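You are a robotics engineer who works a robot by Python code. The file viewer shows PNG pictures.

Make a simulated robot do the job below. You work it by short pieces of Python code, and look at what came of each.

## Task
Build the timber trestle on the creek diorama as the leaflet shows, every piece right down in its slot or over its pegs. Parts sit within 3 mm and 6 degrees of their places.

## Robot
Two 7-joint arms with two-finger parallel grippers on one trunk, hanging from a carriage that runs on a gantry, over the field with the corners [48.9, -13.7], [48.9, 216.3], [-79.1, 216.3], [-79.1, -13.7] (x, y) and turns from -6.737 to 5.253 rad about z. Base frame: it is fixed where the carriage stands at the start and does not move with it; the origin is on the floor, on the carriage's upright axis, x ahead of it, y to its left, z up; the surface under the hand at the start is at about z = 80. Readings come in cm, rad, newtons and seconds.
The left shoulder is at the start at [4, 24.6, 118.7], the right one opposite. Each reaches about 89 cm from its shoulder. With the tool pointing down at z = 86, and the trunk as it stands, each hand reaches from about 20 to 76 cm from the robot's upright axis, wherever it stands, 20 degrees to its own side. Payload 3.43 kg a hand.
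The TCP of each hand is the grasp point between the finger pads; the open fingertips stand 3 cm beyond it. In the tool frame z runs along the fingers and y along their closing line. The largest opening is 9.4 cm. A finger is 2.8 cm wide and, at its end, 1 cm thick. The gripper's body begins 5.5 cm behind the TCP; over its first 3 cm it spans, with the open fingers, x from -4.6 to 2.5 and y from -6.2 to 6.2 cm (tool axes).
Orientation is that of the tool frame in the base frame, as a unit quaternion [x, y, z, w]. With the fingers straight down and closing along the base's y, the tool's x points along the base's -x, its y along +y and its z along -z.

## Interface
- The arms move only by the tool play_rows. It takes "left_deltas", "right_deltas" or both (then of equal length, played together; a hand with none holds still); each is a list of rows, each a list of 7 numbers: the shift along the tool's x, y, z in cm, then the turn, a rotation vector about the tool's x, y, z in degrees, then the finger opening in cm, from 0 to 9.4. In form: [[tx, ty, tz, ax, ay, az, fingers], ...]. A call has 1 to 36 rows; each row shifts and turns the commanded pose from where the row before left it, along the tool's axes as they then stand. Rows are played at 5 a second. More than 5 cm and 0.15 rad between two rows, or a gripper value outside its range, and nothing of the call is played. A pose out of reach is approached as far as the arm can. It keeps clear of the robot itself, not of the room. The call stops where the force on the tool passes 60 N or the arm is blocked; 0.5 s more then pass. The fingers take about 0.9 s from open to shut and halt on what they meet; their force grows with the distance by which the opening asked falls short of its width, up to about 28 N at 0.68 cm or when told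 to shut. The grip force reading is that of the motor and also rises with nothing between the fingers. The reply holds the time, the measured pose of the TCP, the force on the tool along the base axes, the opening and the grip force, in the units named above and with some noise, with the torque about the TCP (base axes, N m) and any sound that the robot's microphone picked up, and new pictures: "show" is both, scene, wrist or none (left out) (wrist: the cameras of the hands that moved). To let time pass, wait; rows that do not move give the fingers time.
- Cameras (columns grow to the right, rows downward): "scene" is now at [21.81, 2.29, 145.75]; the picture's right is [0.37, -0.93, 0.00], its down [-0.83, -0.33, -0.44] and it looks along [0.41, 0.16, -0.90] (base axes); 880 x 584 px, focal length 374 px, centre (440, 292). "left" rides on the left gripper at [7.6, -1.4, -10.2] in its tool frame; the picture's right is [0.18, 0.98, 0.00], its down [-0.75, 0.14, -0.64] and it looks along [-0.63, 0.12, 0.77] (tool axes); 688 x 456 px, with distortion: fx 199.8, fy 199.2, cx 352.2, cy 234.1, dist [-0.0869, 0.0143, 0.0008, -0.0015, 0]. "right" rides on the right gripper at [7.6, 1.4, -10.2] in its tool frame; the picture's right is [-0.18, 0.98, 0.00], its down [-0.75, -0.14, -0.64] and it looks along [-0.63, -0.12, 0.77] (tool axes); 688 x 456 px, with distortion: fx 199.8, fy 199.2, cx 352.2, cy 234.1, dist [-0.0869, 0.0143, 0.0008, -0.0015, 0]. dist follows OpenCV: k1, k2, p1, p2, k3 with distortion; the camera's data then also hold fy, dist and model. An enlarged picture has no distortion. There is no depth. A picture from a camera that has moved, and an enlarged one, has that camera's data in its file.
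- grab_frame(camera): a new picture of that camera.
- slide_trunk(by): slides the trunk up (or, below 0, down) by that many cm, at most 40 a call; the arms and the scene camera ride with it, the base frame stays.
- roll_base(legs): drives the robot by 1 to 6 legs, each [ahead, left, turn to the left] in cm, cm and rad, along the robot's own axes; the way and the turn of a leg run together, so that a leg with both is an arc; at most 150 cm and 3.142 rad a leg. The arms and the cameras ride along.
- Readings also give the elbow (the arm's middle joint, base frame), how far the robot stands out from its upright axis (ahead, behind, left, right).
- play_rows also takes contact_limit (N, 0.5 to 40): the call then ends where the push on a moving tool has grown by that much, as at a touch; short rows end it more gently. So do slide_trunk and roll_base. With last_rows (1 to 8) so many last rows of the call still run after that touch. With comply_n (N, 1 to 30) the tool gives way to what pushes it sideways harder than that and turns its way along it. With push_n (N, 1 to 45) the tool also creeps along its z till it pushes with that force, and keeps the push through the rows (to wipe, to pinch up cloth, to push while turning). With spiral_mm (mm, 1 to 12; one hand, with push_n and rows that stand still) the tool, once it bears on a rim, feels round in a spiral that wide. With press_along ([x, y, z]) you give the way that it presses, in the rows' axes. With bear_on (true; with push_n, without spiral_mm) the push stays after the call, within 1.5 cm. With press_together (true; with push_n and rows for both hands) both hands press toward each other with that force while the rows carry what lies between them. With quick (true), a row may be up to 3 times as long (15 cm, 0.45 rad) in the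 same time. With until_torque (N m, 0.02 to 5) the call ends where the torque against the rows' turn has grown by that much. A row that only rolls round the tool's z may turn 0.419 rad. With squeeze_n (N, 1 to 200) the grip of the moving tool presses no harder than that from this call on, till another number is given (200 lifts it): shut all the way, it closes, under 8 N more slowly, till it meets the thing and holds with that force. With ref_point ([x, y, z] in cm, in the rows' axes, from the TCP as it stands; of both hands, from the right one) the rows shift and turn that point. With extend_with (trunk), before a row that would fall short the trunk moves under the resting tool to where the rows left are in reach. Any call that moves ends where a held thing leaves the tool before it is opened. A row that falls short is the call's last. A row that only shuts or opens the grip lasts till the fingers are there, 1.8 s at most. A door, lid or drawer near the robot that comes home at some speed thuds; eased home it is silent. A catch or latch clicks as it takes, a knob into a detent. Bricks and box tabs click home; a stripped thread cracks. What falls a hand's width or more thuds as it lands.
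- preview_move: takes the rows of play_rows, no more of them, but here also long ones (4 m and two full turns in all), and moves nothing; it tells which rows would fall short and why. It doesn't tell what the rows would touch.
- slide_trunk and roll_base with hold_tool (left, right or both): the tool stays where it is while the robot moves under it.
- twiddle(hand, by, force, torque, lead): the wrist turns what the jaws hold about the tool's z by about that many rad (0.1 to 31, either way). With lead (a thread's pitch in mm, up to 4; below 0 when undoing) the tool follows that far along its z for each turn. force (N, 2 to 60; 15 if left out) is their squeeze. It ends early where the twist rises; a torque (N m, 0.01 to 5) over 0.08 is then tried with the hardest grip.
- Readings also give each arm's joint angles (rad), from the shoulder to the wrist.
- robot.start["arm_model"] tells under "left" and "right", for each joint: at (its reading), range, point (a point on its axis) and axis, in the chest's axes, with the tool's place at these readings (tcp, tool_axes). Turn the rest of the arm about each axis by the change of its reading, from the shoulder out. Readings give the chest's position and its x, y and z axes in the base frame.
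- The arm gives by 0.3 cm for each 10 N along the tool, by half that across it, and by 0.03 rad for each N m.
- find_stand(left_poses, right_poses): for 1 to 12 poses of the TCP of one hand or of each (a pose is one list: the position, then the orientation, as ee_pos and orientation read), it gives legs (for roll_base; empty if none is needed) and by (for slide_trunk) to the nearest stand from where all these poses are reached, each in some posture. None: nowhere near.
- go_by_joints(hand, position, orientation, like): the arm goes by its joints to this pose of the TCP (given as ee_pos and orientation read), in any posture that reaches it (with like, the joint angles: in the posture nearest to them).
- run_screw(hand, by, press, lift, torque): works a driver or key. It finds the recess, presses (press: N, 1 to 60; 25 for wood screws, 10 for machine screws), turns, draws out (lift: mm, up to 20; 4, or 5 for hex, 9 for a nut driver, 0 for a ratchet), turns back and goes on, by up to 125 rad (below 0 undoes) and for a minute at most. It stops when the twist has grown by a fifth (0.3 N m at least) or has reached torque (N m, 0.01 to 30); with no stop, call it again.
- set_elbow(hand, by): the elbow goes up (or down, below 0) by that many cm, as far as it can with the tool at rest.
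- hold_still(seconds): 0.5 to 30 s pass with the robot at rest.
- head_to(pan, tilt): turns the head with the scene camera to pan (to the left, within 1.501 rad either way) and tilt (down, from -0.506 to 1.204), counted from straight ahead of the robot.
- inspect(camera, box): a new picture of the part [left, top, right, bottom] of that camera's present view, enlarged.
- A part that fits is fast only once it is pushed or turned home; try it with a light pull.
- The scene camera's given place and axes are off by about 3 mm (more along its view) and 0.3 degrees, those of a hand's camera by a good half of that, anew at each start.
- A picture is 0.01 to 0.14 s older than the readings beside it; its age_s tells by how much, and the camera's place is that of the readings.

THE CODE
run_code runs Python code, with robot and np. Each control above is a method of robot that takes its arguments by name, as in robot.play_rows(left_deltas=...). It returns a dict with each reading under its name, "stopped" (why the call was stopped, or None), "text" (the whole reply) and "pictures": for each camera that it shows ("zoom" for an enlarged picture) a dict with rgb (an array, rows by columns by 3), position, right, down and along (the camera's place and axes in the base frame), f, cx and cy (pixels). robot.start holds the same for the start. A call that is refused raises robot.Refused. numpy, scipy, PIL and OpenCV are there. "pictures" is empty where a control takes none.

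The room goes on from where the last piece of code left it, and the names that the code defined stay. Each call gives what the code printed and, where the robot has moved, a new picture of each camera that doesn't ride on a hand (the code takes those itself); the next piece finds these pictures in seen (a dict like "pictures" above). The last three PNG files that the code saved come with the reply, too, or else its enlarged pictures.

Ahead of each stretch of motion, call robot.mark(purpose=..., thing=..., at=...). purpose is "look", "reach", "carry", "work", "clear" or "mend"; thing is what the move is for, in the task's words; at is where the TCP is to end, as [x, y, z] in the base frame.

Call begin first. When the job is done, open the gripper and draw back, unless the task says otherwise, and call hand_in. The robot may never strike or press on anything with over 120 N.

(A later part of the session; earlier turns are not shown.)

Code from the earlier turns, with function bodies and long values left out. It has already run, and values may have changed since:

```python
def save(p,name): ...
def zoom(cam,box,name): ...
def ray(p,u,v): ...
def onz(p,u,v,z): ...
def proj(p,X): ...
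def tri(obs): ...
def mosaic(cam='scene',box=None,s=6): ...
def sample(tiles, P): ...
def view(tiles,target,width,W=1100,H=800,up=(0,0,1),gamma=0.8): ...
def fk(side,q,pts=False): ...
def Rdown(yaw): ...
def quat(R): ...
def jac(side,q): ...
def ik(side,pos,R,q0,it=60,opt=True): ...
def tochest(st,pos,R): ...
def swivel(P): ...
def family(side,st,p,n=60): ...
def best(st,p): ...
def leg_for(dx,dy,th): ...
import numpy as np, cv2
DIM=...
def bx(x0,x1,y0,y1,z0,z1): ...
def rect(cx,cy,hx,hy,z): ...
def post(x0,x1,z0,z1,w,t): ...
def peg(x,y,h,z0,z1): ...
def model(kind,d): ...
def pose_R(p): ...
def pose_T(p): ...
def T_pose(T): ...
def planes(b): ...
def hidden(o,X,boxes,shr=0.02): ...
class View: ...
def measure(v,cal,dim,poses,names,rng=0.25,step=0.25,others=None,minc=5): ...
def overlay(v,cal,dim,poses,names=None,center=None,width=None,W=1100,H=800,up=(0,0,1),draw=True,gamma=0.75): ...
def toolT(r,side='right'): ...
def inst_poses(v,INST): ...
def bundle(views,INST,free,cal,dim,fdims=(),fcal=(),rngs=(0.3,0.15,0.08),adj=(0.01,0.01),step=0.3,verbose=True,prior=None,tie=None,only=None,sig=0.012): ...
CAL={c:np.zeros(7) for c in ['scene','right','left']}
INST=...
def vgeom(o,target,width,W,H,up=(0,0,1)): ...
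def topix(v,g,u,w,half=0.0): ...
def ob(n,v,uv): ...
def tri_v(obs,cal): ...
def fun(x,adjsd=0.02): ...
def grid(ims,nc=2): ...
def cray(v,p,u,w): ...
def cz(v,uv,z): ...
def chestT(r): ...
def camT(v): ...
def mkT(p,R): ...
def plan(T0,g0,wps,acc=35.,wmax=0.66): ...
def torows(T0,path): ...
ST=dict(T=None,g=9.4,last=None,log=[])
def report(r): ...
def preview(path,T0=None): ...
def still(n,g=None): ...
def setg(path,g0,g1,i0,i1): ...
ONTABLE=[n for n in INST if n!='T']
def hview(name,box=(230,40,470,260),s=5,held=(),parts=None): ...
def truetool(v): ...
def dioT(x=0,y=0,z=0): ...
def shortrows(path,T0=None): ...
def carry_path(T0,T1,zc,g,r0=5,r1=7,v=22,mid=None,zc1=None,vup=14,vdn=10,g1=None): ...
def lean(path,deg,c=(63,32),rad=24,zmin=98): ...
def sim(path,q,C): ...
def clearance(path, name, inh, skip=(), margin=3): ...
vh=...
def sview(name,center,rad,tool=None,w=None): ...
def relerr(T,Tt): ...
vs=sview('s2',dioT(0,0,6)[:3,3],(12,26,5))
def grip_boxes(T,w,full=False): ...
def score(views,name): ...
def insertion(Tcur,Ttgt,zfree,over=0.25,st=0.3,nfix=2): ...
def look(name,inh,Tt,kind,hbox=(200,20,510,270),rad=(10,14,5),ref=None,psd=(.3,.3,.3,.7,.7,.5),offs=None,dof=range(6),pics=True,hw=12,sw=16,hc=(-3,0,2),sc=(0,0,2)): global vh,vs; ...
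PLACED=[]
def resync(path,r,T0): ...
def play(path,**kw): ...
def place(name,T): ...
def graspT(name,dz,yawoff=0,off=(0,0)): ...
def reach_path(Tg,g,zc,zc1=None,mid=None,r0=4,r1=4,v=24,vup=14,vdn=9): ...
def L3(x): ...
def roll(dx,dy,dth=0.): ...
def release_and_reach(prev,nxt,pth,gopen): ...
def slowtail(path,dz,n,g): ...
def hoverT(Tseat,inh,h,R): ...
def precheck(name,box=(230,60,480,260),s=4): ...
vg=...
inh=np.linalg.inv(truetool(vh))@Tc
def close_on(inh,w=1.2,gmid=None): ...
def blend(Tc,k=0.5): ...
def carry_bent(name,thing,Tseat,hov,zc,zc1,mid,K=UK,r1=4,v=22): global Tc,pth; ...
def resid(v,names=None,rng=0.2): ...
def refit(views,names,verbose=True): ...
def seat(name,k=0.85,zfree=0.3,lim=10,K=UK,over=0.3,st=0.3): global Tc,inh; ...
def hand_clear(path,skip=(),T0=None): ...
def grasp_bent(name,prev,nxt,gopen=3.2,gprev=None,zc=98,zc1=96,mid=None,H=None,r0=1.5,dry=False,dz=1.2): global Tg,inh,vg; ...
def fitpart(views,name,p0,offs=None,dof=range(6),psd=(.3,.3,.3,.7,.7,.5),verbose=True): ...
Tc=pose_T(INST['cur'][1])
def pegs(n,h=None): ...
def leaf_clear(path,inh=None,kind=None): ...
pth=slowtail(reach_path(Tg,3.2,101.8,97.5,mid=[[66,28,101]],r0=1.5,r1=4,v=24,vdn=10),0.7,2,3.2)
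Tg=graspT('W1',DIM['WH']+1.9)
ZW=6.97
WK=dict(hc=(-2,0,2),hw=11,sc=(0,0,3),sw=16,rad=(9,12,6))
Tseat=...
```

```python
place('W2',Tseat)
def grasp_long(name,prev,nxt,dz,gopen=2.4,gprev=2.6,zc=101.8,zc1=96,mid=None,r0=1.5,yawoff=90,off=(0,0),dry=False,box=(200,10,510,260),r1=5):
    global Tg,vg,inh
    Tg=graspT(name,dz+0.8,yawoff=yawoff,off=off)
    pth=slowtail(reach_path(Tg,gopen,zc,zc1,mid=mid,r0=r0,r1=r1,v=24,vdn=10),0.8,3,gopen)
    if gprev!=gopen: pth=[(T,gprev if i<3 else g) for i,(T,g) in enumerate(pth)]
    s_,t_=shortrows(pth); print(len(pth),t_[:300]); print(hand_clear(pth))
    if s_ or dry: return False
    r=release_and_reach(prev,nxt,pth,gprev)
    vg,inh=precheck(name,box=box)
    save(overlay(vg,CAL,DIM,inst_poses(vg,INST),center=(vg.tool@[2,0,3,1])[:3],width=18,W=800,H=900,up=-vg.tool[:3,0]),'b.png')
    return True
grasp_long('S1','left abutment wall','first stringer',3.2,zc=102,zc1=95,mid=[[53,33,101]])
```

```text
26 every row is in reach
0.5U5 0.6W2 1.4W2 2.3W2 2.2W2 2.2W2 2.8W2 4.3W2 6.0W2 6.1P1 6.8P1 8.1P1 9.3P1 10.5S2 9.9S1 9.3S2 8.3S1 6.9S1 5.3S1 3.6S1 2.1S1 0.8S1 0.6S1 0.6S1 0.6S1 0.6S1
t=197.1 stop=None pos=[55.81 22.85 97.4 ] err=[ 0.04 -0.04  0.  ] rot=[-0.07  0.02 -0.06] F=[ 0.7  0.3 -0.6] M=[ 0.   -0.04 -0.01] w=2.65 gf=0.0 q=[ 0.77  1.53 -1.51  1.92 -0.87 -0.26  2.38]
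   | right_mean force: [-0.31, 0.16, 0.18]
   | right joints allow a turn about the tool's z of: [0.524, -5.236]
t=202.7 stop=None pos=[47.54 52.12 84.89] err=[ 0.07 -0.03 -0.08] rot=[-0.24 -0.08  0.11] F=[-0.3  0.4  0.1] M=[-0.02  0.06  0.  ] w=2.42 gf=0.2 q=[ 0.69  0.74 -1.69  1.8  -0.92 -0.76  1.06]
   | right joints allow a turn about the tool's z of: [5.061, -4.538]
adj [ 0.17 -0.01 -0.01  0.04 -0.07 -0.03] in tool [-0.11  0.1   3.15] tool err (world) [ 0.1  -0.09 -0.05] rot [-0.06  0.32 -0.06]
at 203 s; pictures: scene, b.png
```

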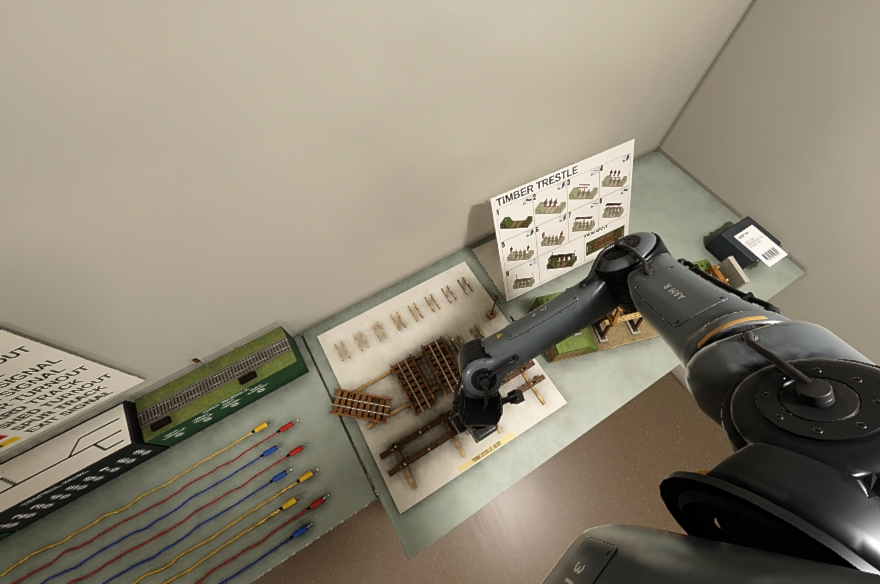

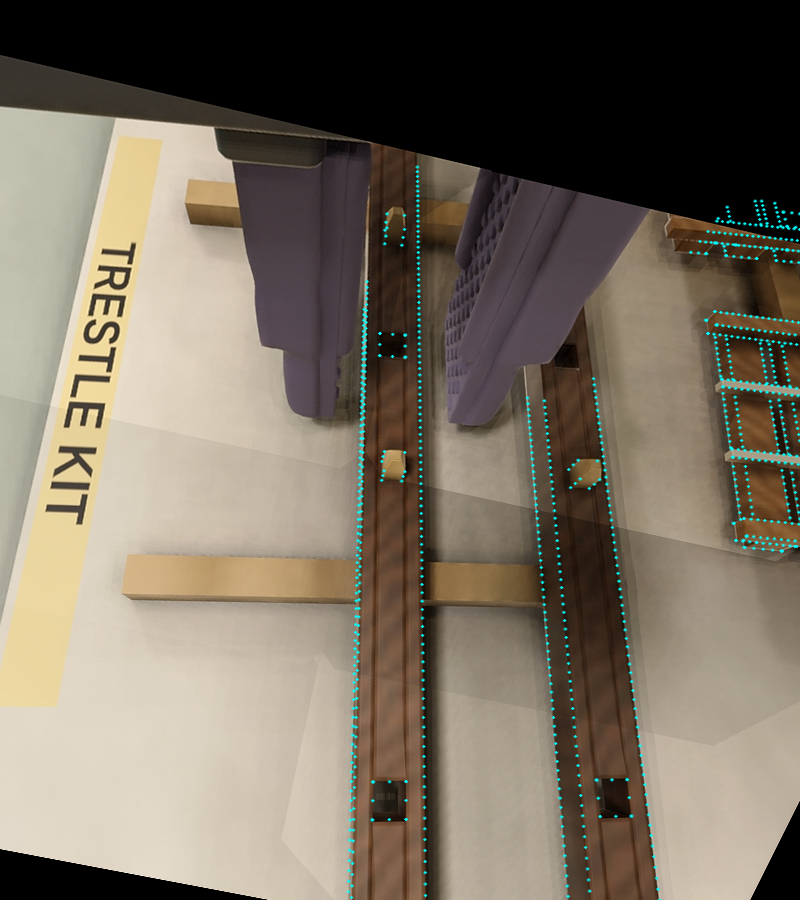

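```python
ZS=14.83
SK=dict(hbox=(200,0,510,270),rad=(10,27,4),hc=(0,-5,0),hw=12,sc=(0,11,0),sw=22,psd=(.2,.2,.2,.7,1.0,.5))
def carry_long(name,thing,Tseat,hov,zc,zc1,mid,K,w=1.2,r0=3,r1=2,yaw=90,v=18,dry=False):
    global Tc,pth
    i2=inh.copy(); i2[1,3]=0
    Tt=hoverT(Tseat,i2,hov+0.9,Rdown(INST['dio'][1][3]+yaw))
    mk=lambda: slowtail(carry_path(ST['T'],Tt,g=0,zc=zc,zc1=zc1,mid=mid,v=v,r0=r0,r1=r1,vup=13,vdn=7),0.9,4,0)
    pth=mk(); print(clearance(pth,name,i2)); s_,t_=shortrows(pth); print(len(pth),s_,t_[:200])
    if s_ or dry: return
    if not close_on(inh,w): return
    pth=mk(); s_,t_=shortrows(pth)
    if s_: print(t_); return
    robot.mark(purpose='carry',thing=thing,at=L3(Tt[:3,3]-[0,0,hov+0.9]))
    r=play(pth); ONTABLE.remove(name)
    Tc=look(name,inh,Tseat,INST[name][0],**K); print('tool err',relerr(truetool(vh),ST['T']))
Tseat=dioT(1.8,0,ZS)
carry_long('S1','first stringer',Tseat,1.65,102,102.3,None,SK,dry=True)
```

```text
2.8S2 2.8S2 3.5S2 4.5dio 4.8dio 6.3dio 8.0W2 7.3W2 5.9W2 5.4W2 5.3W2 5.1W2 4.2U3 3.8U3 3.6U3 2.6U2 2.6U2 2.6U2 2.5U1 2.6U1 2.7U1 2.6U4 1.9U4 1.2U4 1.0U4 0.8U4 0.6U4 0.4U4
28 [] every row is in reach
at 203 s; pictures: scene
```

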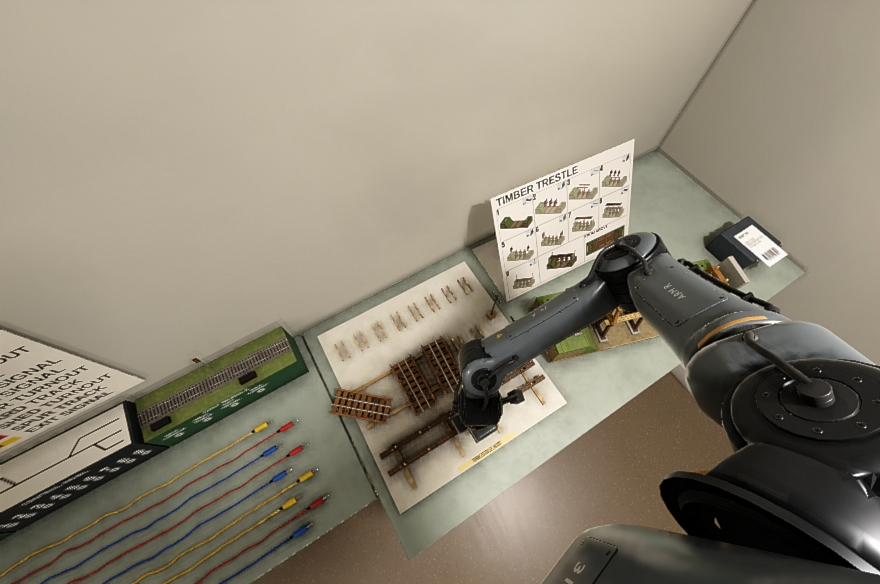

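```python
carry_long('S1','first stringer',Tseat,1.8,102,102.3,None,SK)
if 'S1' not in ONTABLE:
    save(overlay(vs,CAL,DIM,inst_poses(vs,INST),center=dioT(0,0,14)[:3,3],width=46,W=1800,H=800,up=(0.95,-0.3,0)),'b.png')
```

```text
2.8S2 2.8S2 3.5S2 4.5dio 4.8dio 6.2dio 8.0W2 7.3W2 6.0W2 5.4W2 5.3W2 5.1W2 4.3U3 3.8U3 3.6U3 2.6U2 2.6U2 2.6U2 2.5U1 2.6U1 2.7U1 2.6U4 2.0U4 1.4U4 1.2U4 0.9U4 0.7U4 0.6U4
28 [] every row is in reach
t=203.9 stop=None pos=[47.47 52.21 84.94] err=[ 0.1   0.06 -0.03] rot=[-0.24 -0.08  0.11] F=[-0.3 -0.3  0.1] M=[-0.05 -0.02 -0.01] w=1.11 gf=18.6 q=[ 0.69  0.74 -1.69  1.8  -0.92 -0.77  1.06]
   | right joints allow a turn about the tool's z of: [5.061, -4.538]
t=210.0 stop=None pos=[ 50.7    1.21 100.1 ] err=[-0.03  0.02 -0.  ] rot=[-0.07  0.09 -0.28] F=[ 0.7 -0.1 -0.1] M=[0. 0. 0.] w=1.11 gf=18.4 q=[ 0.99  1.78 -1.83  1.54 -0.74  0.13  0.32]
   | right joints allow a turn about the tool's z of: [2.793, -3.316]
adj [ 0.1  -0.01 -0.04  0.05  0.24  0.06] [-0.03  0.03 -0.02 -0.01 -0.02 -0.01]
    [160. 336.] [-0.05  0.    0.18  0.09 -0.16  0.18]
    [164. 323.] [-0.03 -0.08  0.14 -0.14  0.05  0.09]
    [157. 292.] [-0.04  0.15  0.17 -0.07 -0.2   0.13]
err [-0.05  0.05  1.96  0.18 -0.4  -0.08] sd [0.006, 0.014, 0.019, 0.028, 0.077, 0.285]
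tool err [-0.06  0.01  0.03  0.17  0.23  0.2 ]
at 210 s; pictures: scene, a.png, b.png
```

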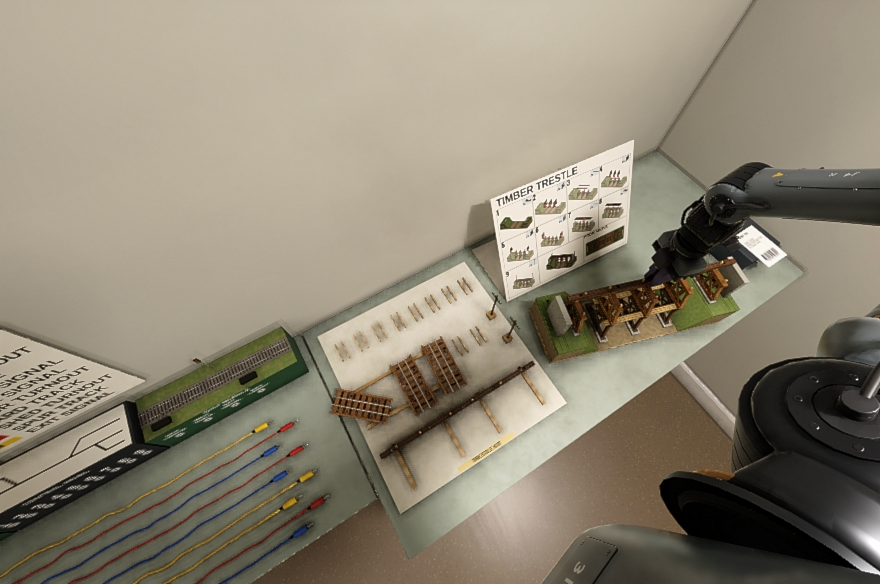

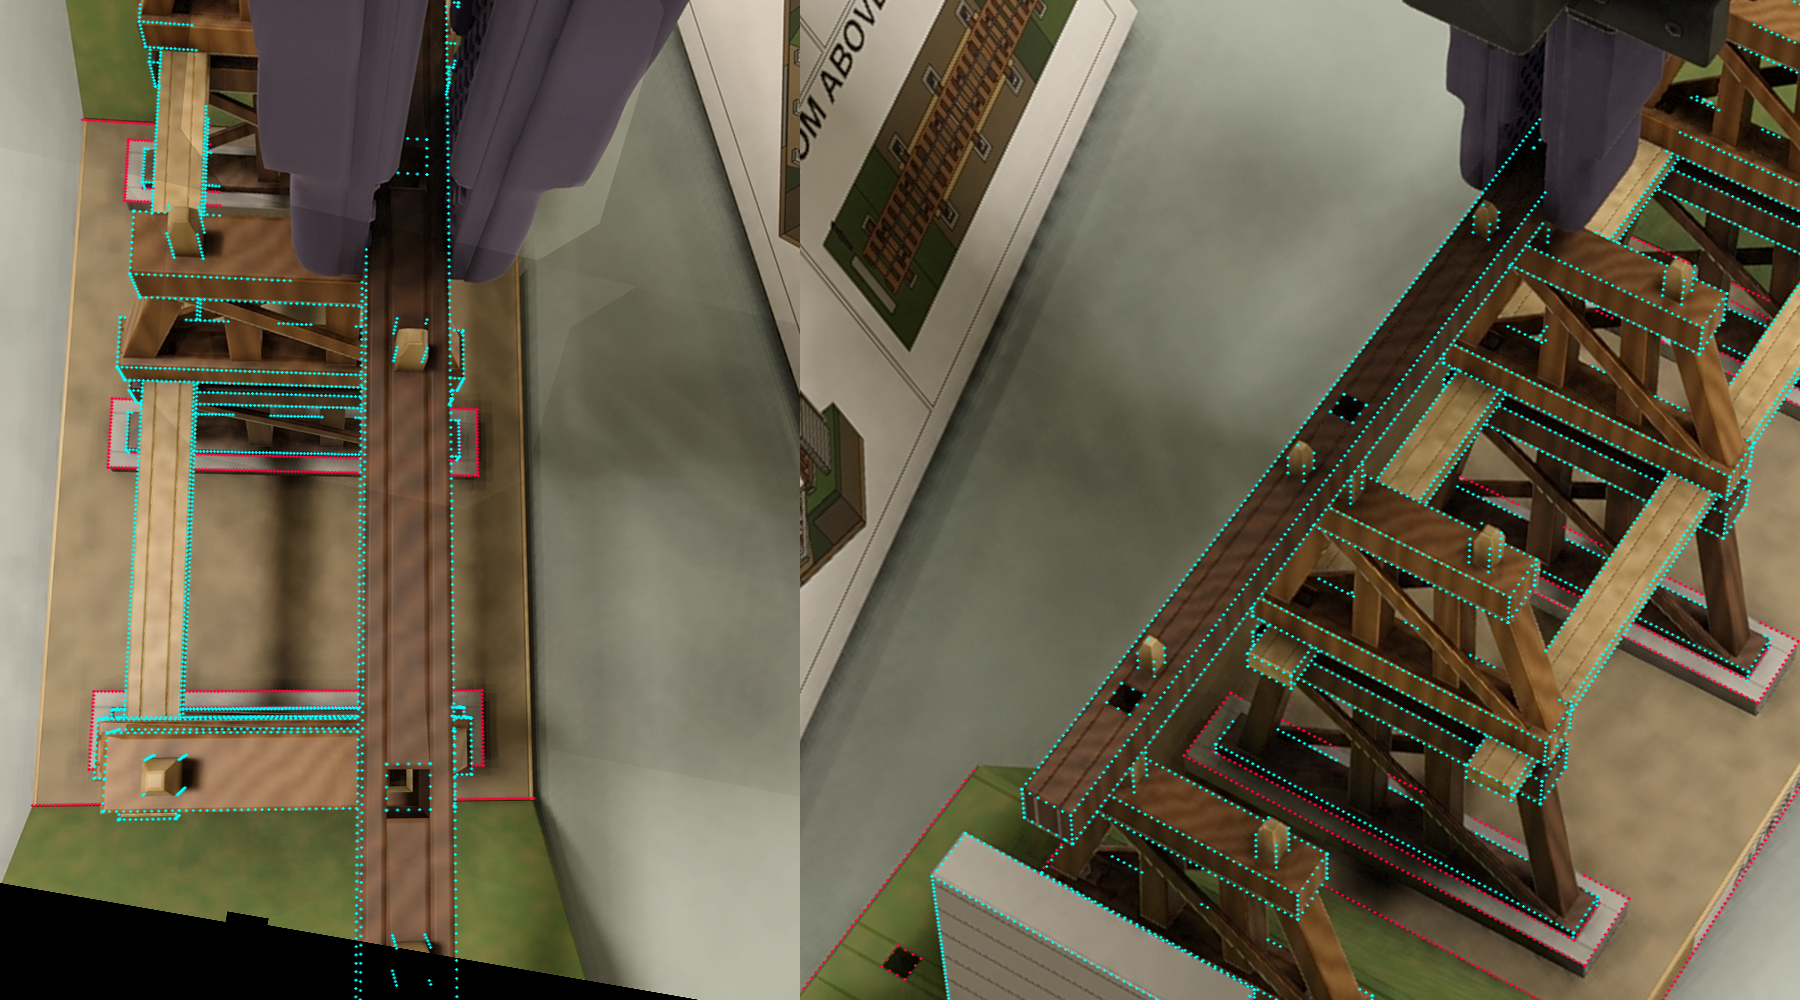

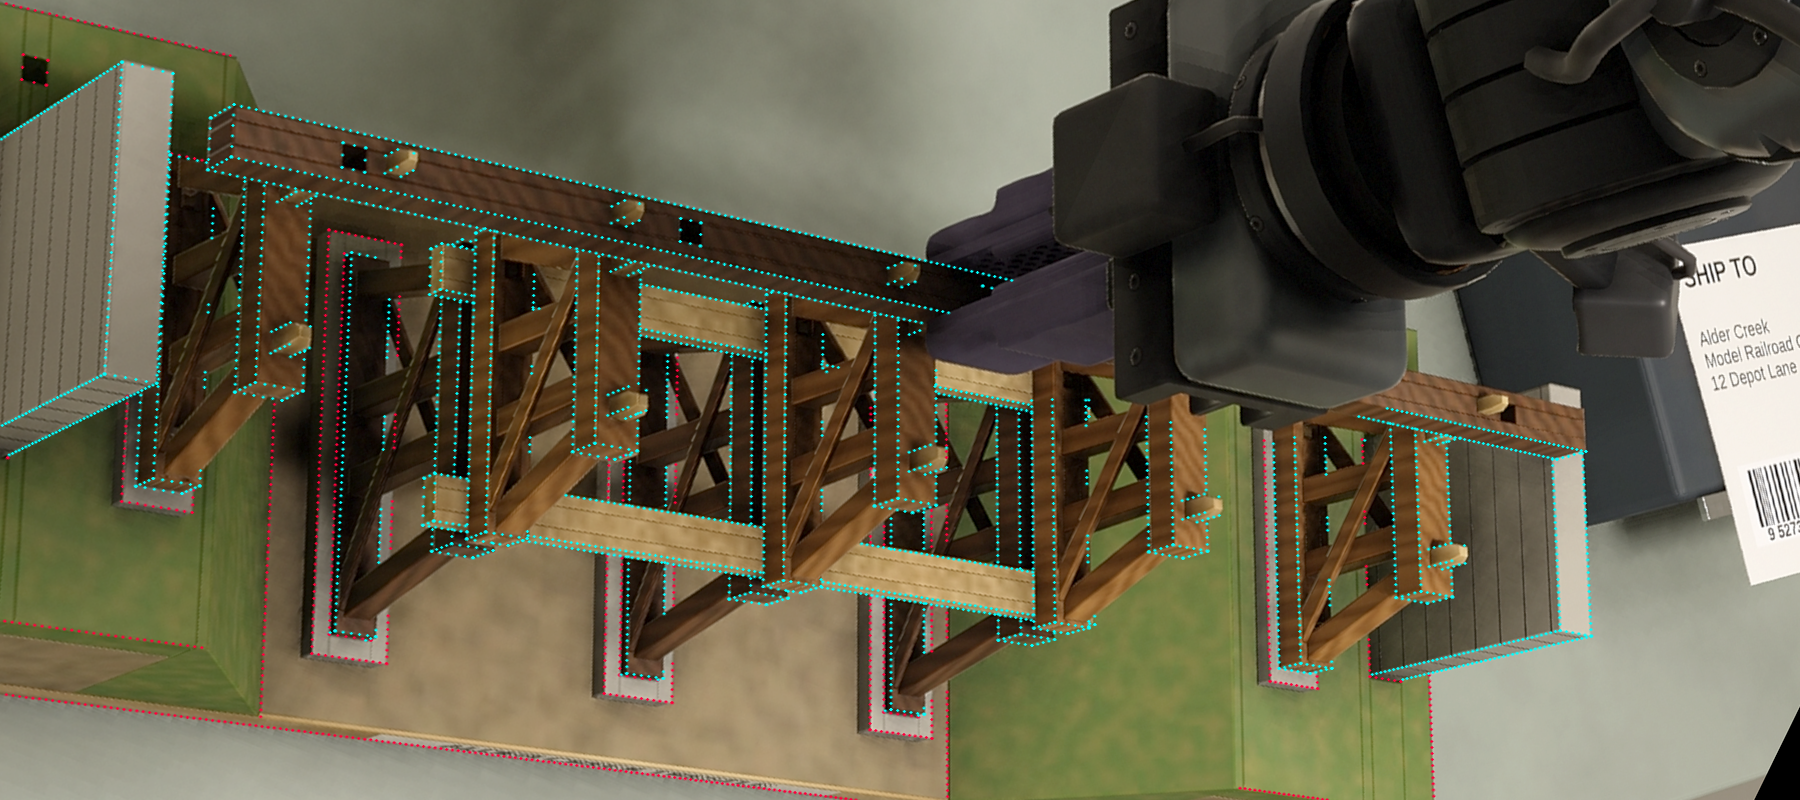

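```python
refit([vh,vs],PLACED)
UORD=['U5','U3','U2','U1','U4']
def pegs(n):
    k=INST[n][0]; T=np.linalg.inv(dioT())@pose_T(INST[n][1]); return np.array([(T@[s*DIM[k+'px'],0,DIM[k+'H']+0.9,1])[:3] for s in (-1,1)])
PG=np.array([pegs(n) for n in UORD]); print(PG.reshape(5,6))
def holeerr(Tc,side):
    T=np.linalg.inv(dioT())@Tc; H=np.array([(T@[0,y,0,1])[:3] for y in (18,9,0,-9,-18)]); return H-PG[:,side]
print(holeerr(Tc,1))
```

```text
L3 [-0.03  9.    1.34  0.06 -0.12 -0.16]
L2 [-0.01  0.03  1.36  0.26 -0.05  0.07]
L1 [ 0.01 -8.96  1.34  0.85  0.09 -0.16]
G2 [ 3.   -0.02  8.18 -0.22 -0.01  0.23]
G1 [-3.01  0.02  8.22 -0.12  0.04  0.22]
U1 [ 0.02 -8.99  8.8   0.44  0.21  0.15]
U2 [-0.01  0.03  8.83 -0.26 -0.15 -0.31]
U3 [-0.06  8.95  8.79 -0.2  -0.18 -0.15]
U4 [  0.01 -17.98   8.8    0.04  -0.     0.13]
U5 [ 0.03 18.    8.81  0.1  -0.04  0.38]
W1 [  0.02 -22.19   6.97  -0.03  -0.05  -0.43]
W2 [ 0.03 22.18  6.99 -0.12 -0.09 -0.03]
[[ -1.78  17.98  15.64   1.82  18.    15.65]
 [ -1.88   8.98  15.62   1.72   8.97  15.63]
 [ -1.83   0.07  15.66   1.77   0.05  15.67]
 [ -1.75  -9.05  15.64   1.85  -9.04  15.63]
 [ -1.79 -17.98  15.64   1.81 -17.98  15.64]]
[[-0.04  0.05  1.2 ]
 [ 0.05  0.08  1.18]
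 [-0.02 -0.    1.11]
 [-0.11  0.09  1.13]
 [-0.08  0.03  1.09]]
at 210 s; pictures: none, as the robot has not moved
```

```python
seat('S1',k=0.55,zfree=0.45,K=SK,st=0.25); print(holeerr(Tc,1))
save(overlay(vs,CAL,DIM,inst_poses(vs,INST),center=dioT(0,0,14)[:3,3],width=46,W=1800,H=800,up=(0.95,-0.3,0),draw=False),'b.png')
```

```text
t=212.6 stop=stopped in row 10 (right hand): the force on the tool changed by as much as was asked; the commanded pose now lies on the row's line, as far along as the tool got pos=[50.55  1.05 98.44] err=[-0.24 -0.11  0.  ] rot=[-0.1  -0.02 -0.01] F=[0.4 0.7 0.6] M=[ 0.    0.01 -0.01] w=1.11 gf=18.7 q=[ 0.96  1.74 -1.87  1.51 -0.69  0.14  0.34]
   | right joints allow a turn about the tool's z of: [2.793, -3.316]
   | stopped in row 10 (right hand): the force on the tool changed by as much as was asked; the commanded pose now lies on the row's line, as far along as the tool got
adj [ 0.09 -0.06  0.01 -0.13  0.08  0.1 ] [-0.02  0.02 -0.    0.   -0.01 -0.  ]
    [193. 355.] [ 0.01 -0.08 -0.11  0.36  0.35  0.03]
    [192. 347.] [ 0.02 -0.12 -0.14  0.22  0.39 -0.02]
    [174. 284.] [ 0.02  0.12 -0.13  0.1   0.19 -0.06]
err [-0.05 -0.14  0.12  0.17  0.25  0.02] sd [0.006, 0.011, 0.018, 0.025, 0.075, 0.276]
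tool err [0.01 0.07 0.09 0.2  0.32 0.12]
[[-0.08 -0.14 -0.64]
 [ 0.03 -0.1  -0.65]
 [-0.02 -0.19 -0.72]
 [-0.1  -0.1  -0.71]
 [-0.05 -0.16 -0.74]]
at 213 s; pictures: scene, a.png, b.png
```

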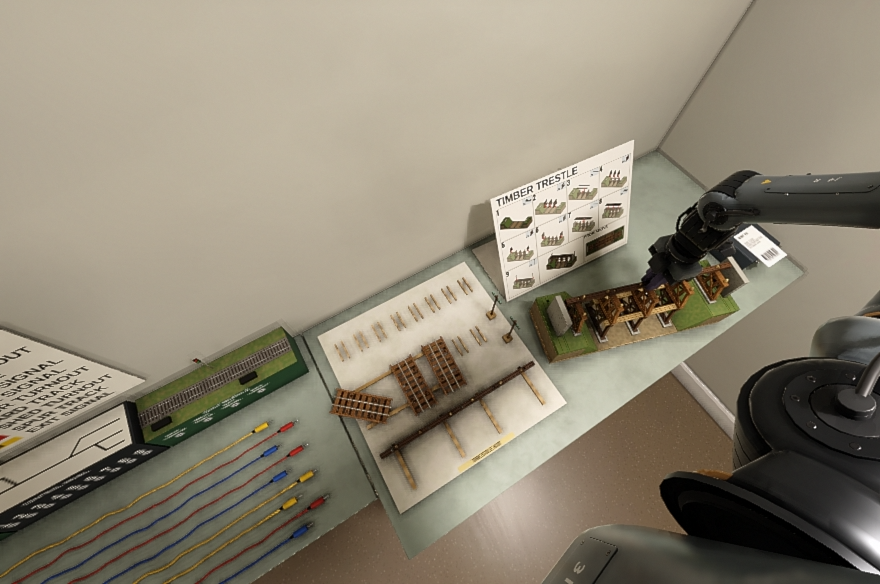

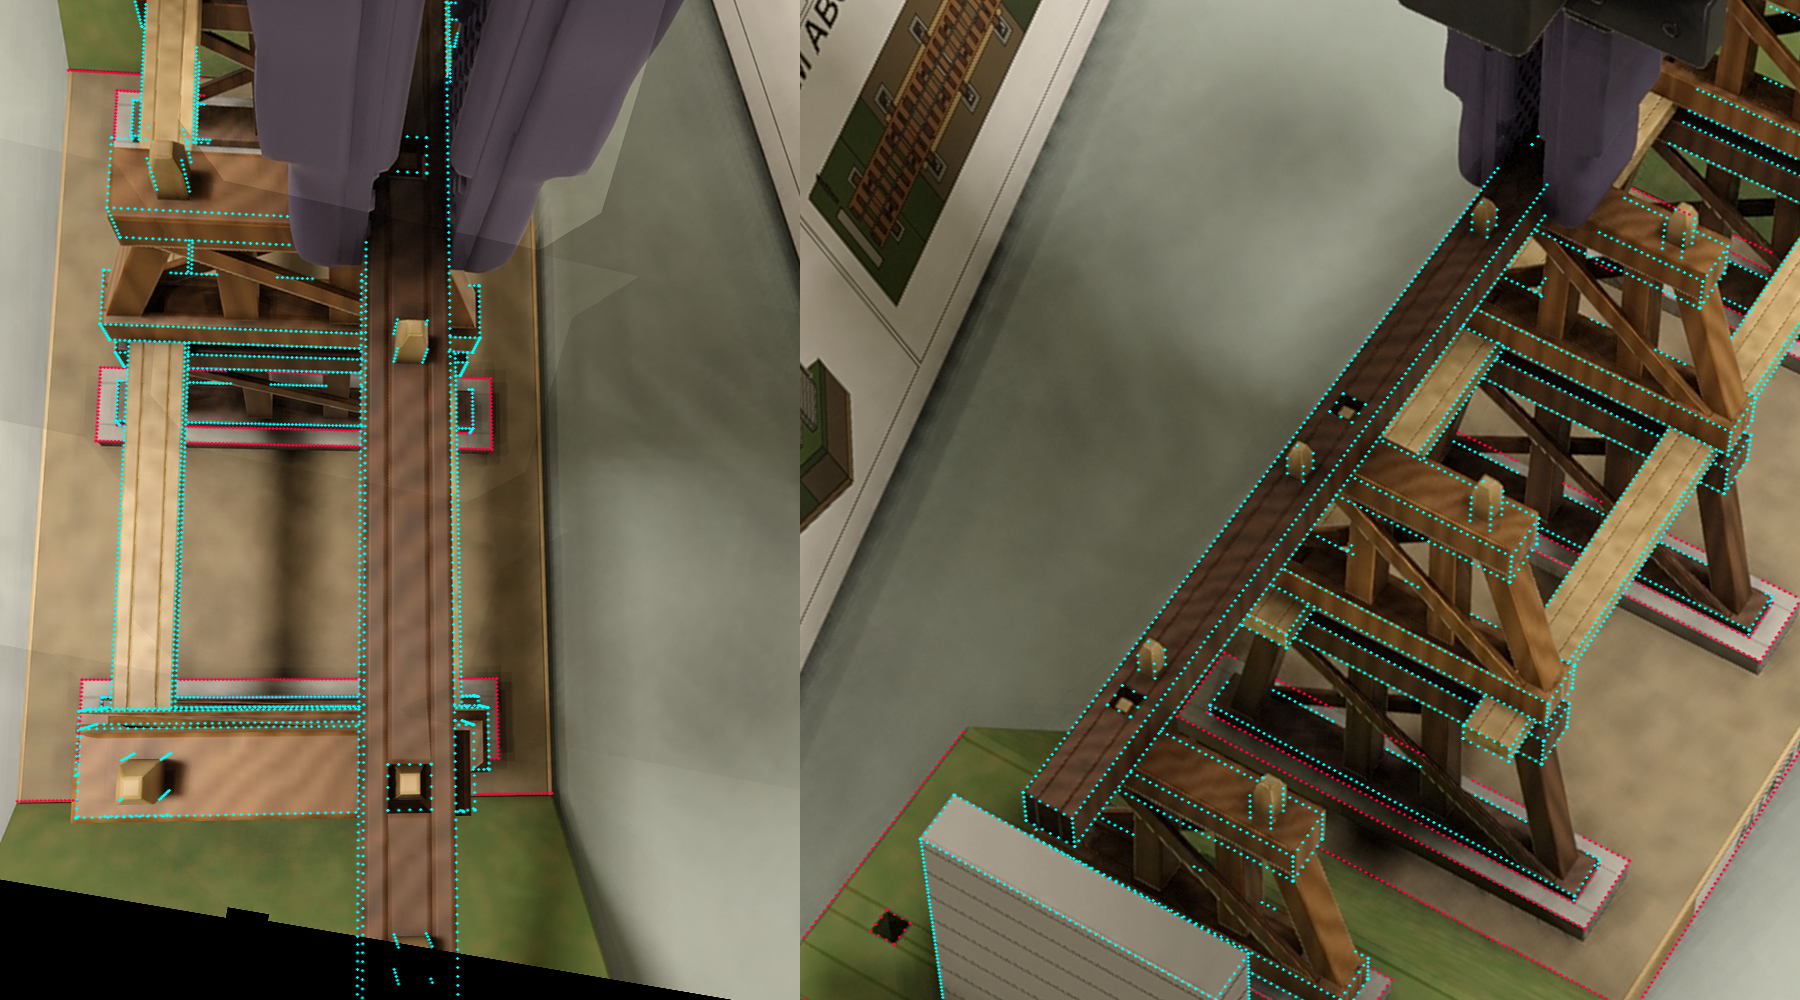

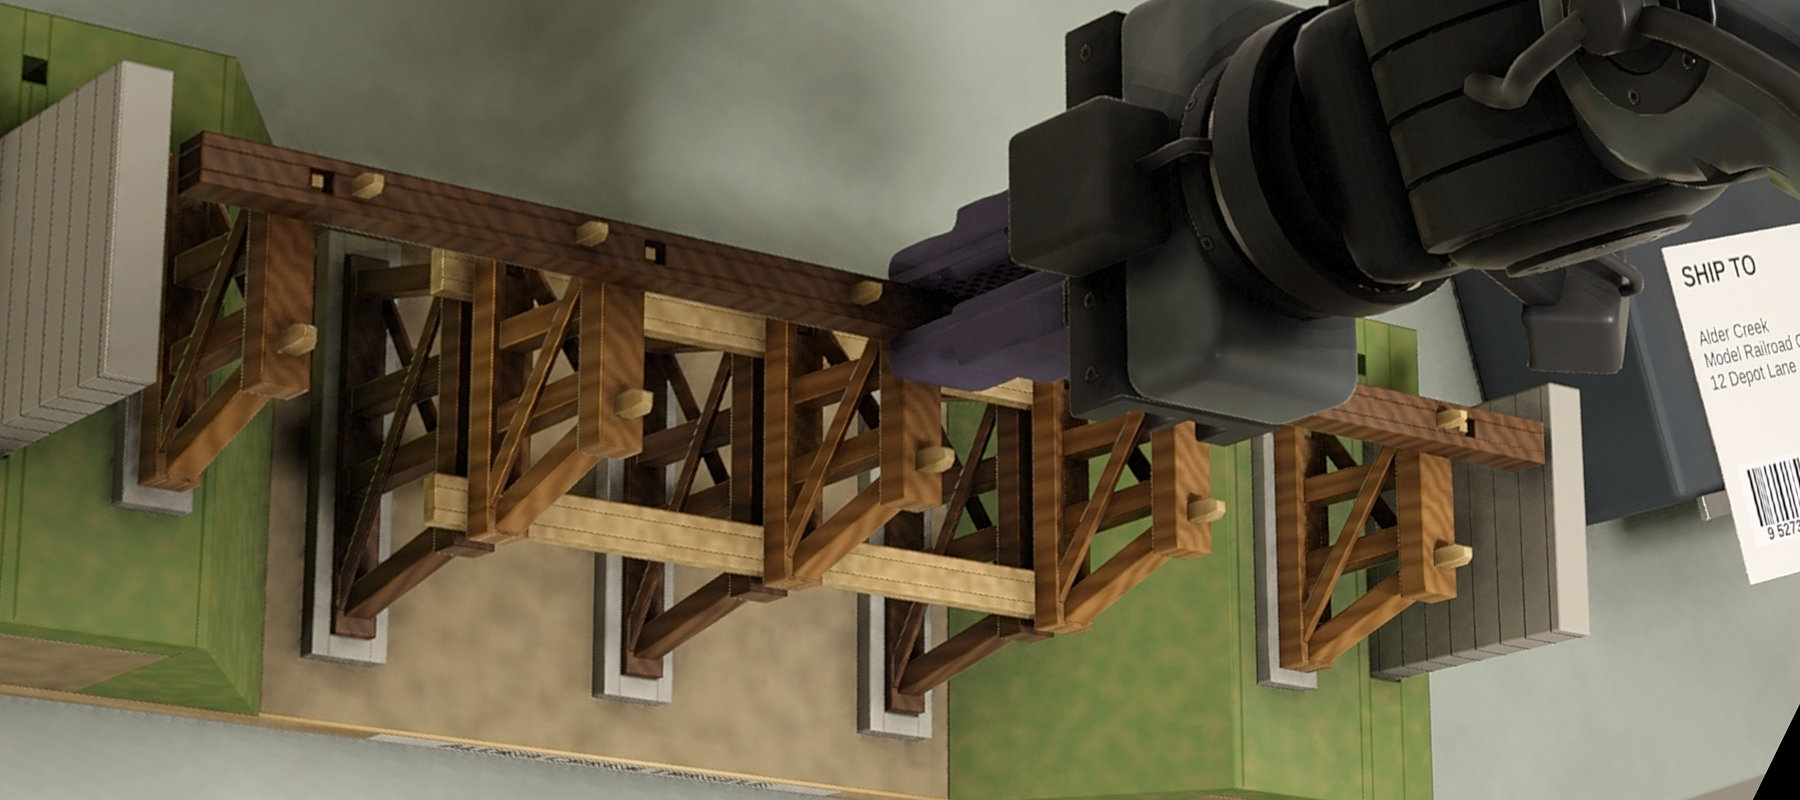

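```python
place('S1',Tseat)
if grasp_long('S2','first stringer','second stringer',3.2,gopen=2.4,gprev=2.4,zc=102.6,zc1=95.5,mid=[[51.3,28,102]]):
    vs=sview('s_after_S1',dioT(0,0,12)[:3,3],(10,27,4))
    save(overlay(vs,CAL,DIM,inst_poses(vs,INST),center=dioT(0,0,14)[:3,3],width=46,W=1800,H=800,up=(0.95,-0.3,0)),'a.png')
```

```text
24 every row is in reach
0.5U2 0.7S1 2.0S1 2.2S1 2.1S1 2.0S1 2.1S1 2.6U5 2.4W2 2.2W2 4.9W2 6.7P1 8.1P1 9.9S2 8.5S2 6.9S2 5.3S2 3.5S2 2.1S2 0.8S2 0.6S2 0.6S2 0.6S2 0.6S2
t=213.3 stop=None pos=[50.55  1.05 98.44] err=[-0.24 -0.11  0.  ] rot=[-0.1  -0.02 -0.01] F=[ 1.1 -0.1 -0.8] M=[ 0.   -0.03 -0.01] w=2.39 gf=0.0 q=[ 0.96  1.74 -1.87  1.51 -0.69  0.14  0.34]
   | right_mean force: [-0.23, 0.06, 0.19]
   | right joints allow a turn about the tool's z of: [2.793, -3.316]
t=218.4 stop=None pos=[51.5  52.04 84.68] err=[ 0.03 -0.05 -0.29] rot=[-0.32  0.16 -0.14] F=[-0.2 -0.7 -0.2] M=[-0.04 -0.03  0.01] w=2.39 gf=0.0 q=[ 0.83  0.7  -1.81  1.72 -0.88 -0.64  1.08]
   | right joints allow a turn about the tool's z of: [5.061, -4.363]
adj [ 0.08 -0.14  0.1   0.03  0.12  0.05] in tool [ 0.02 -0.09  2.82] tool err (world) [-0.09  0.03 -0.38] rot [-0.03  0.21  0.05]
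at 218 s; pictures: scene, b.png, a.png
```

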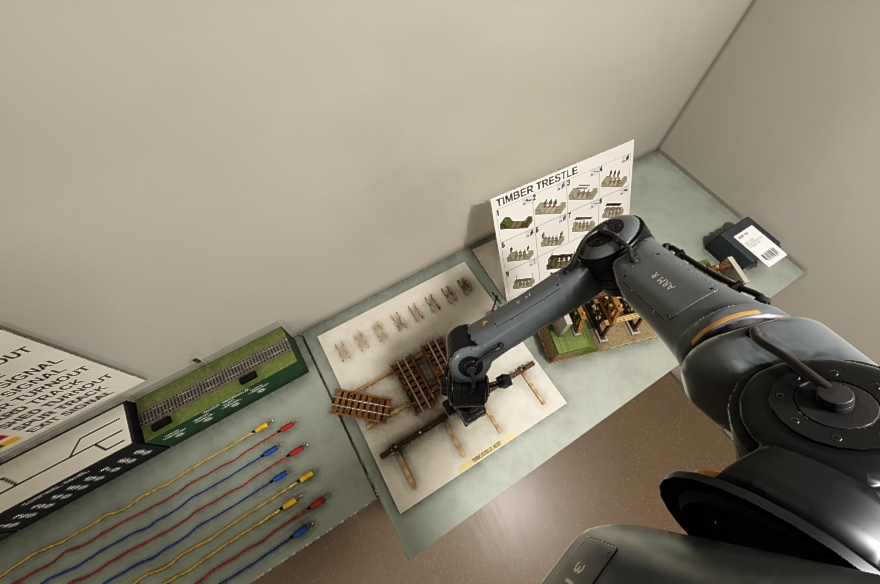

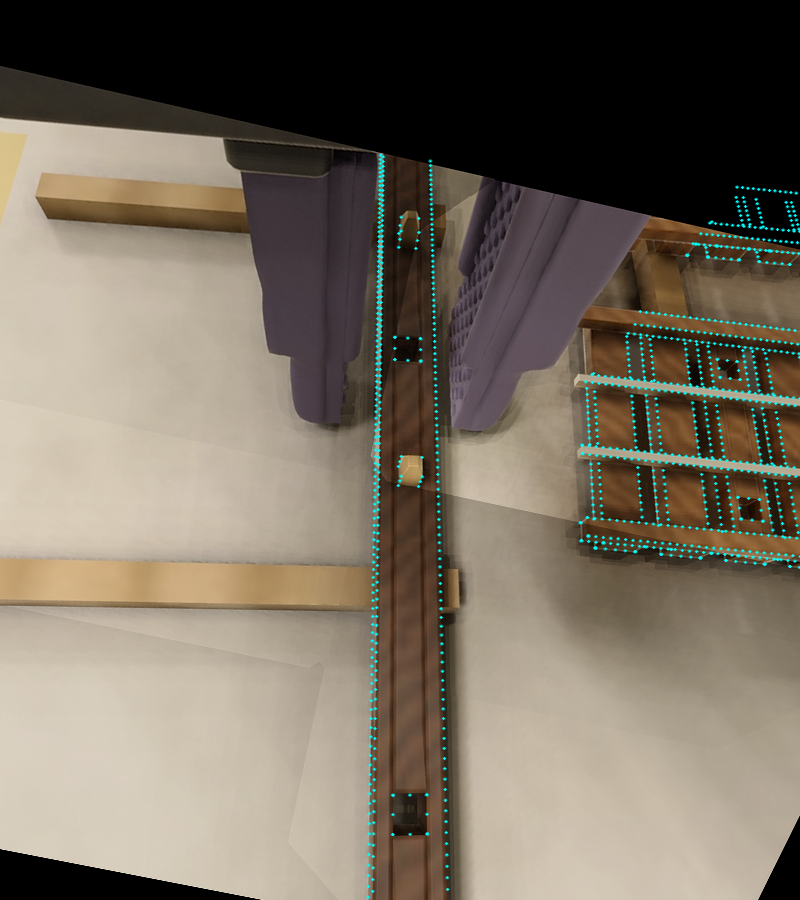

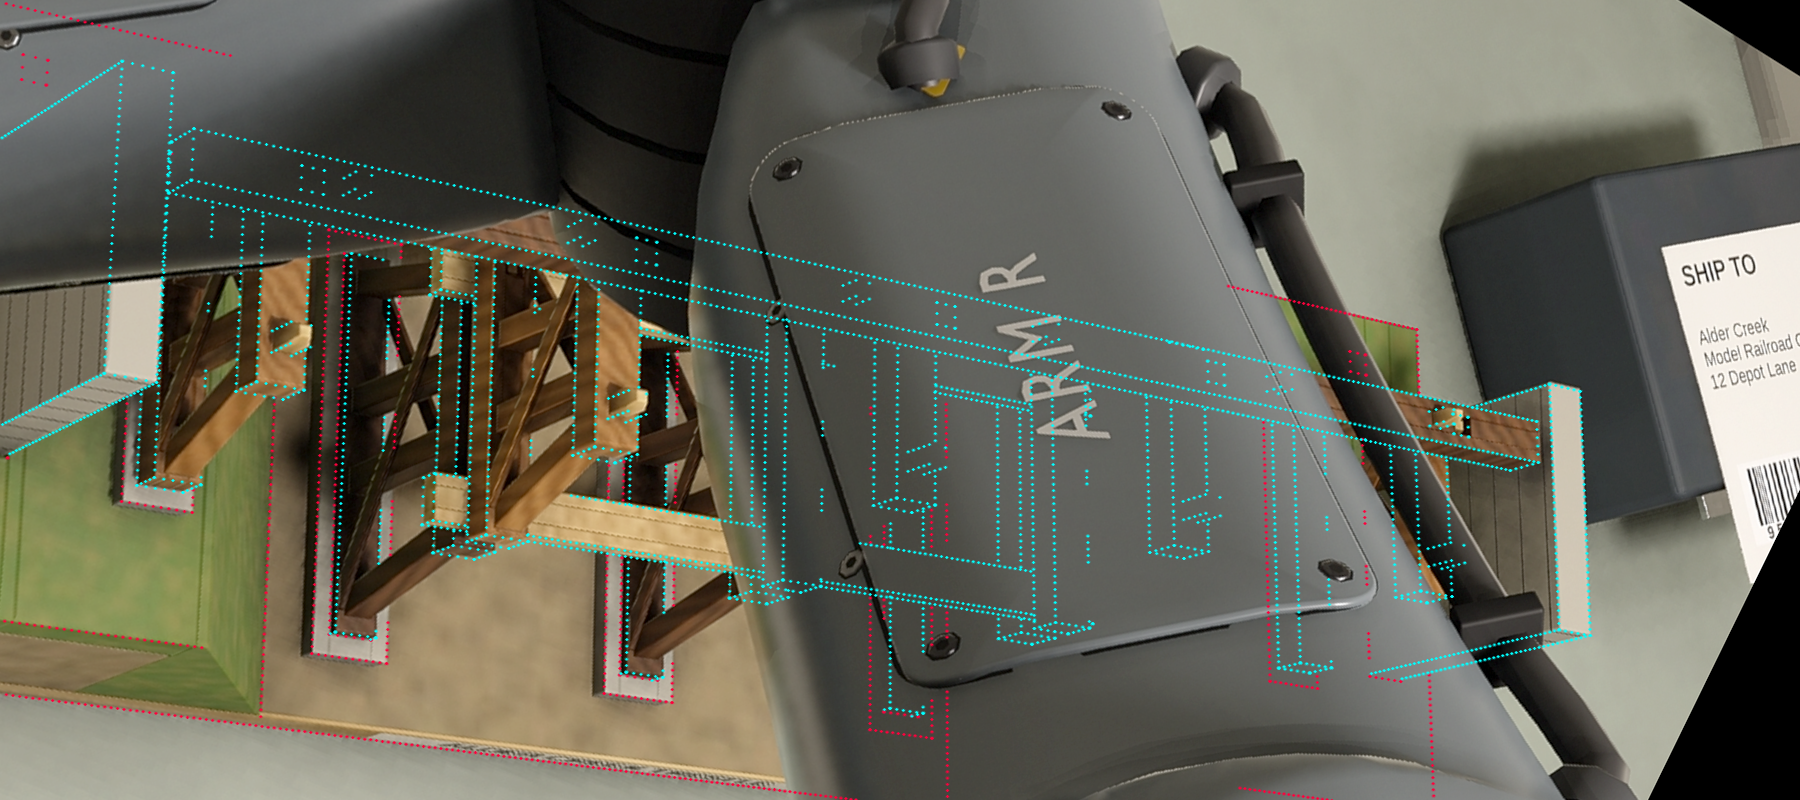

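```python
robot.mark(purpose='reach',thing='second stringer',at=L3(ST['T'][:3,3]+[0,0,0.45]))
T=ST['T']@mkT([0,inh[1,3],-0.45],np.eye(3))
r=play([(mkT((T[:3,3]+ST['T'][:3,3])/2,T[:3,:3]),2.1),(T,1.8)])
vg,inh=precheck('S2',box=(200,10,510,260))
```

```text
t=219.3 stop=None pos=[51.62 52.19 85.13] err=[ 0.06  0.1  -0.29] rot=[-0.16  0.16 -0.14] F=[ 1.1 -0.2 -0.1] M=[0.02 0.03 0.01] w=1.81 gf=0.0 q=[ 0.84  0.7  -1.8   1.73 -0.9  -0.64  1.09]
   | right joints allow a turn about the tool's z of: [5.236, -4.363]
adj [ 0.21 -0.13 -0.1   0.06  0.04  0.05] in tool [0.07 0.11 3.35] tool err (world) [ 0.01  0.08 -0.3 ] rot [0.03 0.19 0.08]
at 219 s; pictures: scene, 800_zoom.png, 801_zoom.png, 802_zoom.png
```

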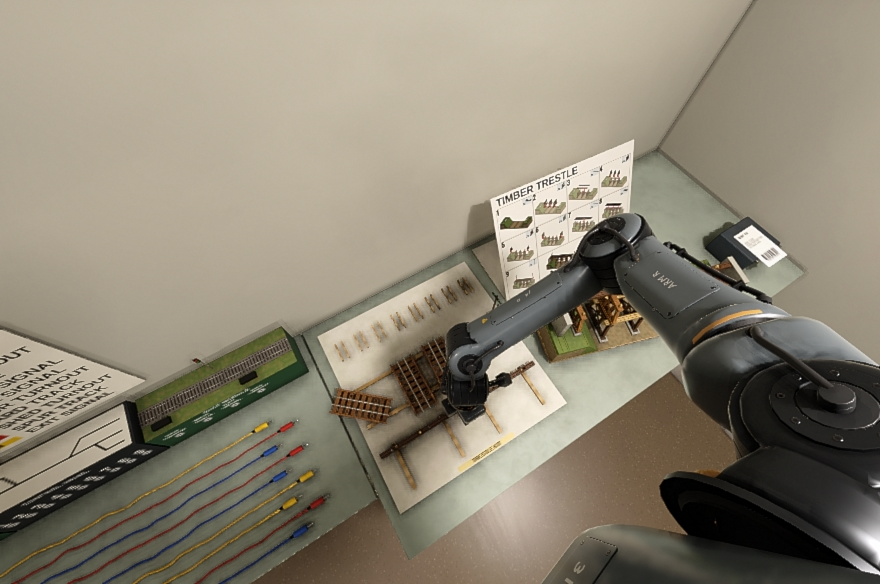

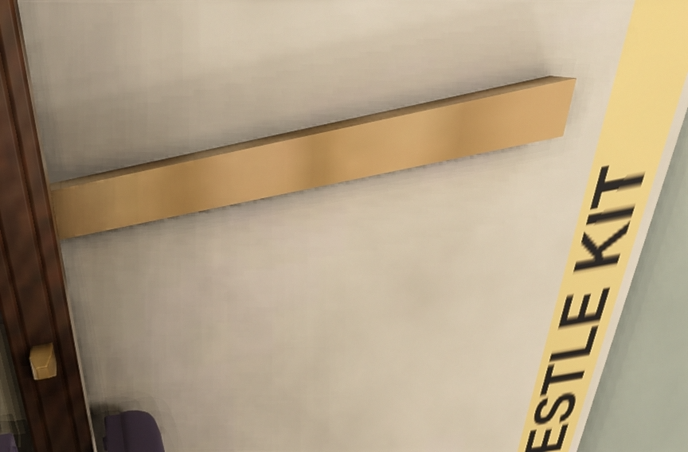

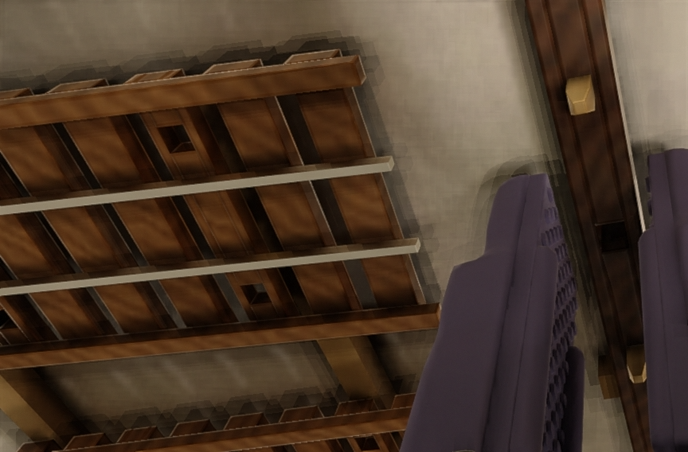

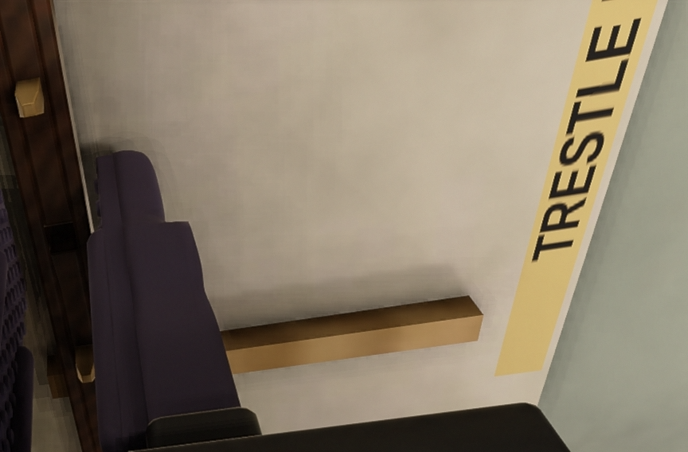

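```python
ST['T'][2,3]-=0.25; inh[1,3]=0
Tseat=dioT(-1.8,0,ZS)
carry_long('S2','second stringer',Tseat,1.7,102.4,102.5,None,SK)
if 'S2' not in ONTABLE:
    refit([vh,vs],PLACED); PG=np.array([pegs(n) for n in UORD]); print(PG.reshape(5,6)); print(holeerr(Tc,0))
    save(overlay(vs,CAL,DIM,inst_poses(vs,INST),center=dioT(0,0,14)[:3,3],width=46,W=1800,H=800,up=(0.95,-0.3,0)),'b.png')
```

```text
2.8D2 2.8D2 3.6D2 4.3dio 4.7dio 6.1dio 6.3W2 5.7W2 4.0W2 3.2W2 3.5W2 3.7W2 3.8U3 3.3U3 3.4U3 2.9U2 2.9U2 2.9U2 2.7U1 2.7U1 2.7U1 2.6U4 1.9U4 1.3U4 1.1U4 0.9U4 0.7U4 0.5U4
28 [] every row is in reach
t=220.3 stop=None pos=[51.61 52.19 85.13] err=[ 0.05  0.1  -0.04] rot=[-0.16  0.16 -0.14] F=[-0.2  0.8  0.8] M=[0.16 0.   0.01] w=1.11 gf=17.9 q=[ 0.84  0.7  -1.8   1.73 -0.9  -0.64  1.09]
   | right_mean force: [0.03, -0.19, 0.37]
   | right joints allow a turn about the tool's z of: [5.236, -4.363]
t=226.4 stop=None pos=[ 47.54   2.7  100.36] err=[0.19 0.26 0.16] rot=[-0.14  0.18 -0.03] F=[-0.2 -0.2  0.1] M=[ 0.01 -0.03  0.  ] w=1.11 gf=18.2 q=[ 0.98  1.86 -1.87  1.67 -0.7   0.08  0.33]
   | right joints allow a turn about the tool's z of: [2.793, -3.491]
adj [ 0.14  0.01 -0.02 -0.07  0.11  0.09] [-0.03  0.03 -0.01  0.   -0.01  0.  ]
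    [185. 298.] [-0.04  0.02 -0.05  0.32  0.49  0.03]
    [181. 296.] [-0.04  0.01 -0.04  0.28  0.47  0.02]
    [182. 294.] [-0.03  0.02 -0.05  0.3   0.47  0.02]
err [0.02 0.21 1.89 0.   0.45 0.1 ] sd [0.006, 0.012, 0.019, 0.027, 0.098, 0.271]
tool err [-0.22 -0.05 -0.24  0.06  0.51  0.  ]
L3 [-0.03  9.01  1.35  0.11 -0.12 -0.12]
L2 [-0.04  0.04  1.37  0.21  0.15  0.06]
L1 [-0.02 -8.98  1.35  0.8   0.37 -0.32]
G2 [ 3.02 -0.03  8.18 -0.34 -0.    0.32]
G1 [-3.    0.    8.21 -0.09  0.09  0.25]
U1 [ 0.01 -8.98  8.81  0.52  0.39  0.16]
U2 [ 0.01  0.05  8.84  0.17 -0.04 -0.31]
U3 [-0.01  8.98  8.8   0.01 -0.07 -0.35]
U4 [  0.   -17.98   8.81   0.16   0.     0.12]
U5 [ 0.03 18.    8.81  0.06 -0.02  0.3 ]
W1 [  0.03 -22.19   6.97   0.01  -0.05  -0.62]
W2 [ 0.04 22.17  7.   -0.18 -0.2  -0.05]
S1 [ 1.77 -0.03 14.88  0.15  0.12  0.02]
[[ -1.78  17.99  15.64   1.82  18.01  15.65]
 [ -1.81   8.99  15.63   1.79   8.97  15.64]
 [ -1.8    0.04  15.67   1.8    0.02  15.68]
 [ -1.75  -9.05  15.66   1.85  -9.04  15.63]
 [ -1.8  -18.    15.64   1.8  -18.    15.64]]
[[-0.04  0.22  1.08]
 [ 0.02  0.22  1.09]
 [ 0.02  0.17  1.05]
 [-0.02  0.26  1.06]
 [ 0.05  0.21  1.08]]
at 226 s; pictures: scene, a.png, b.png
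```

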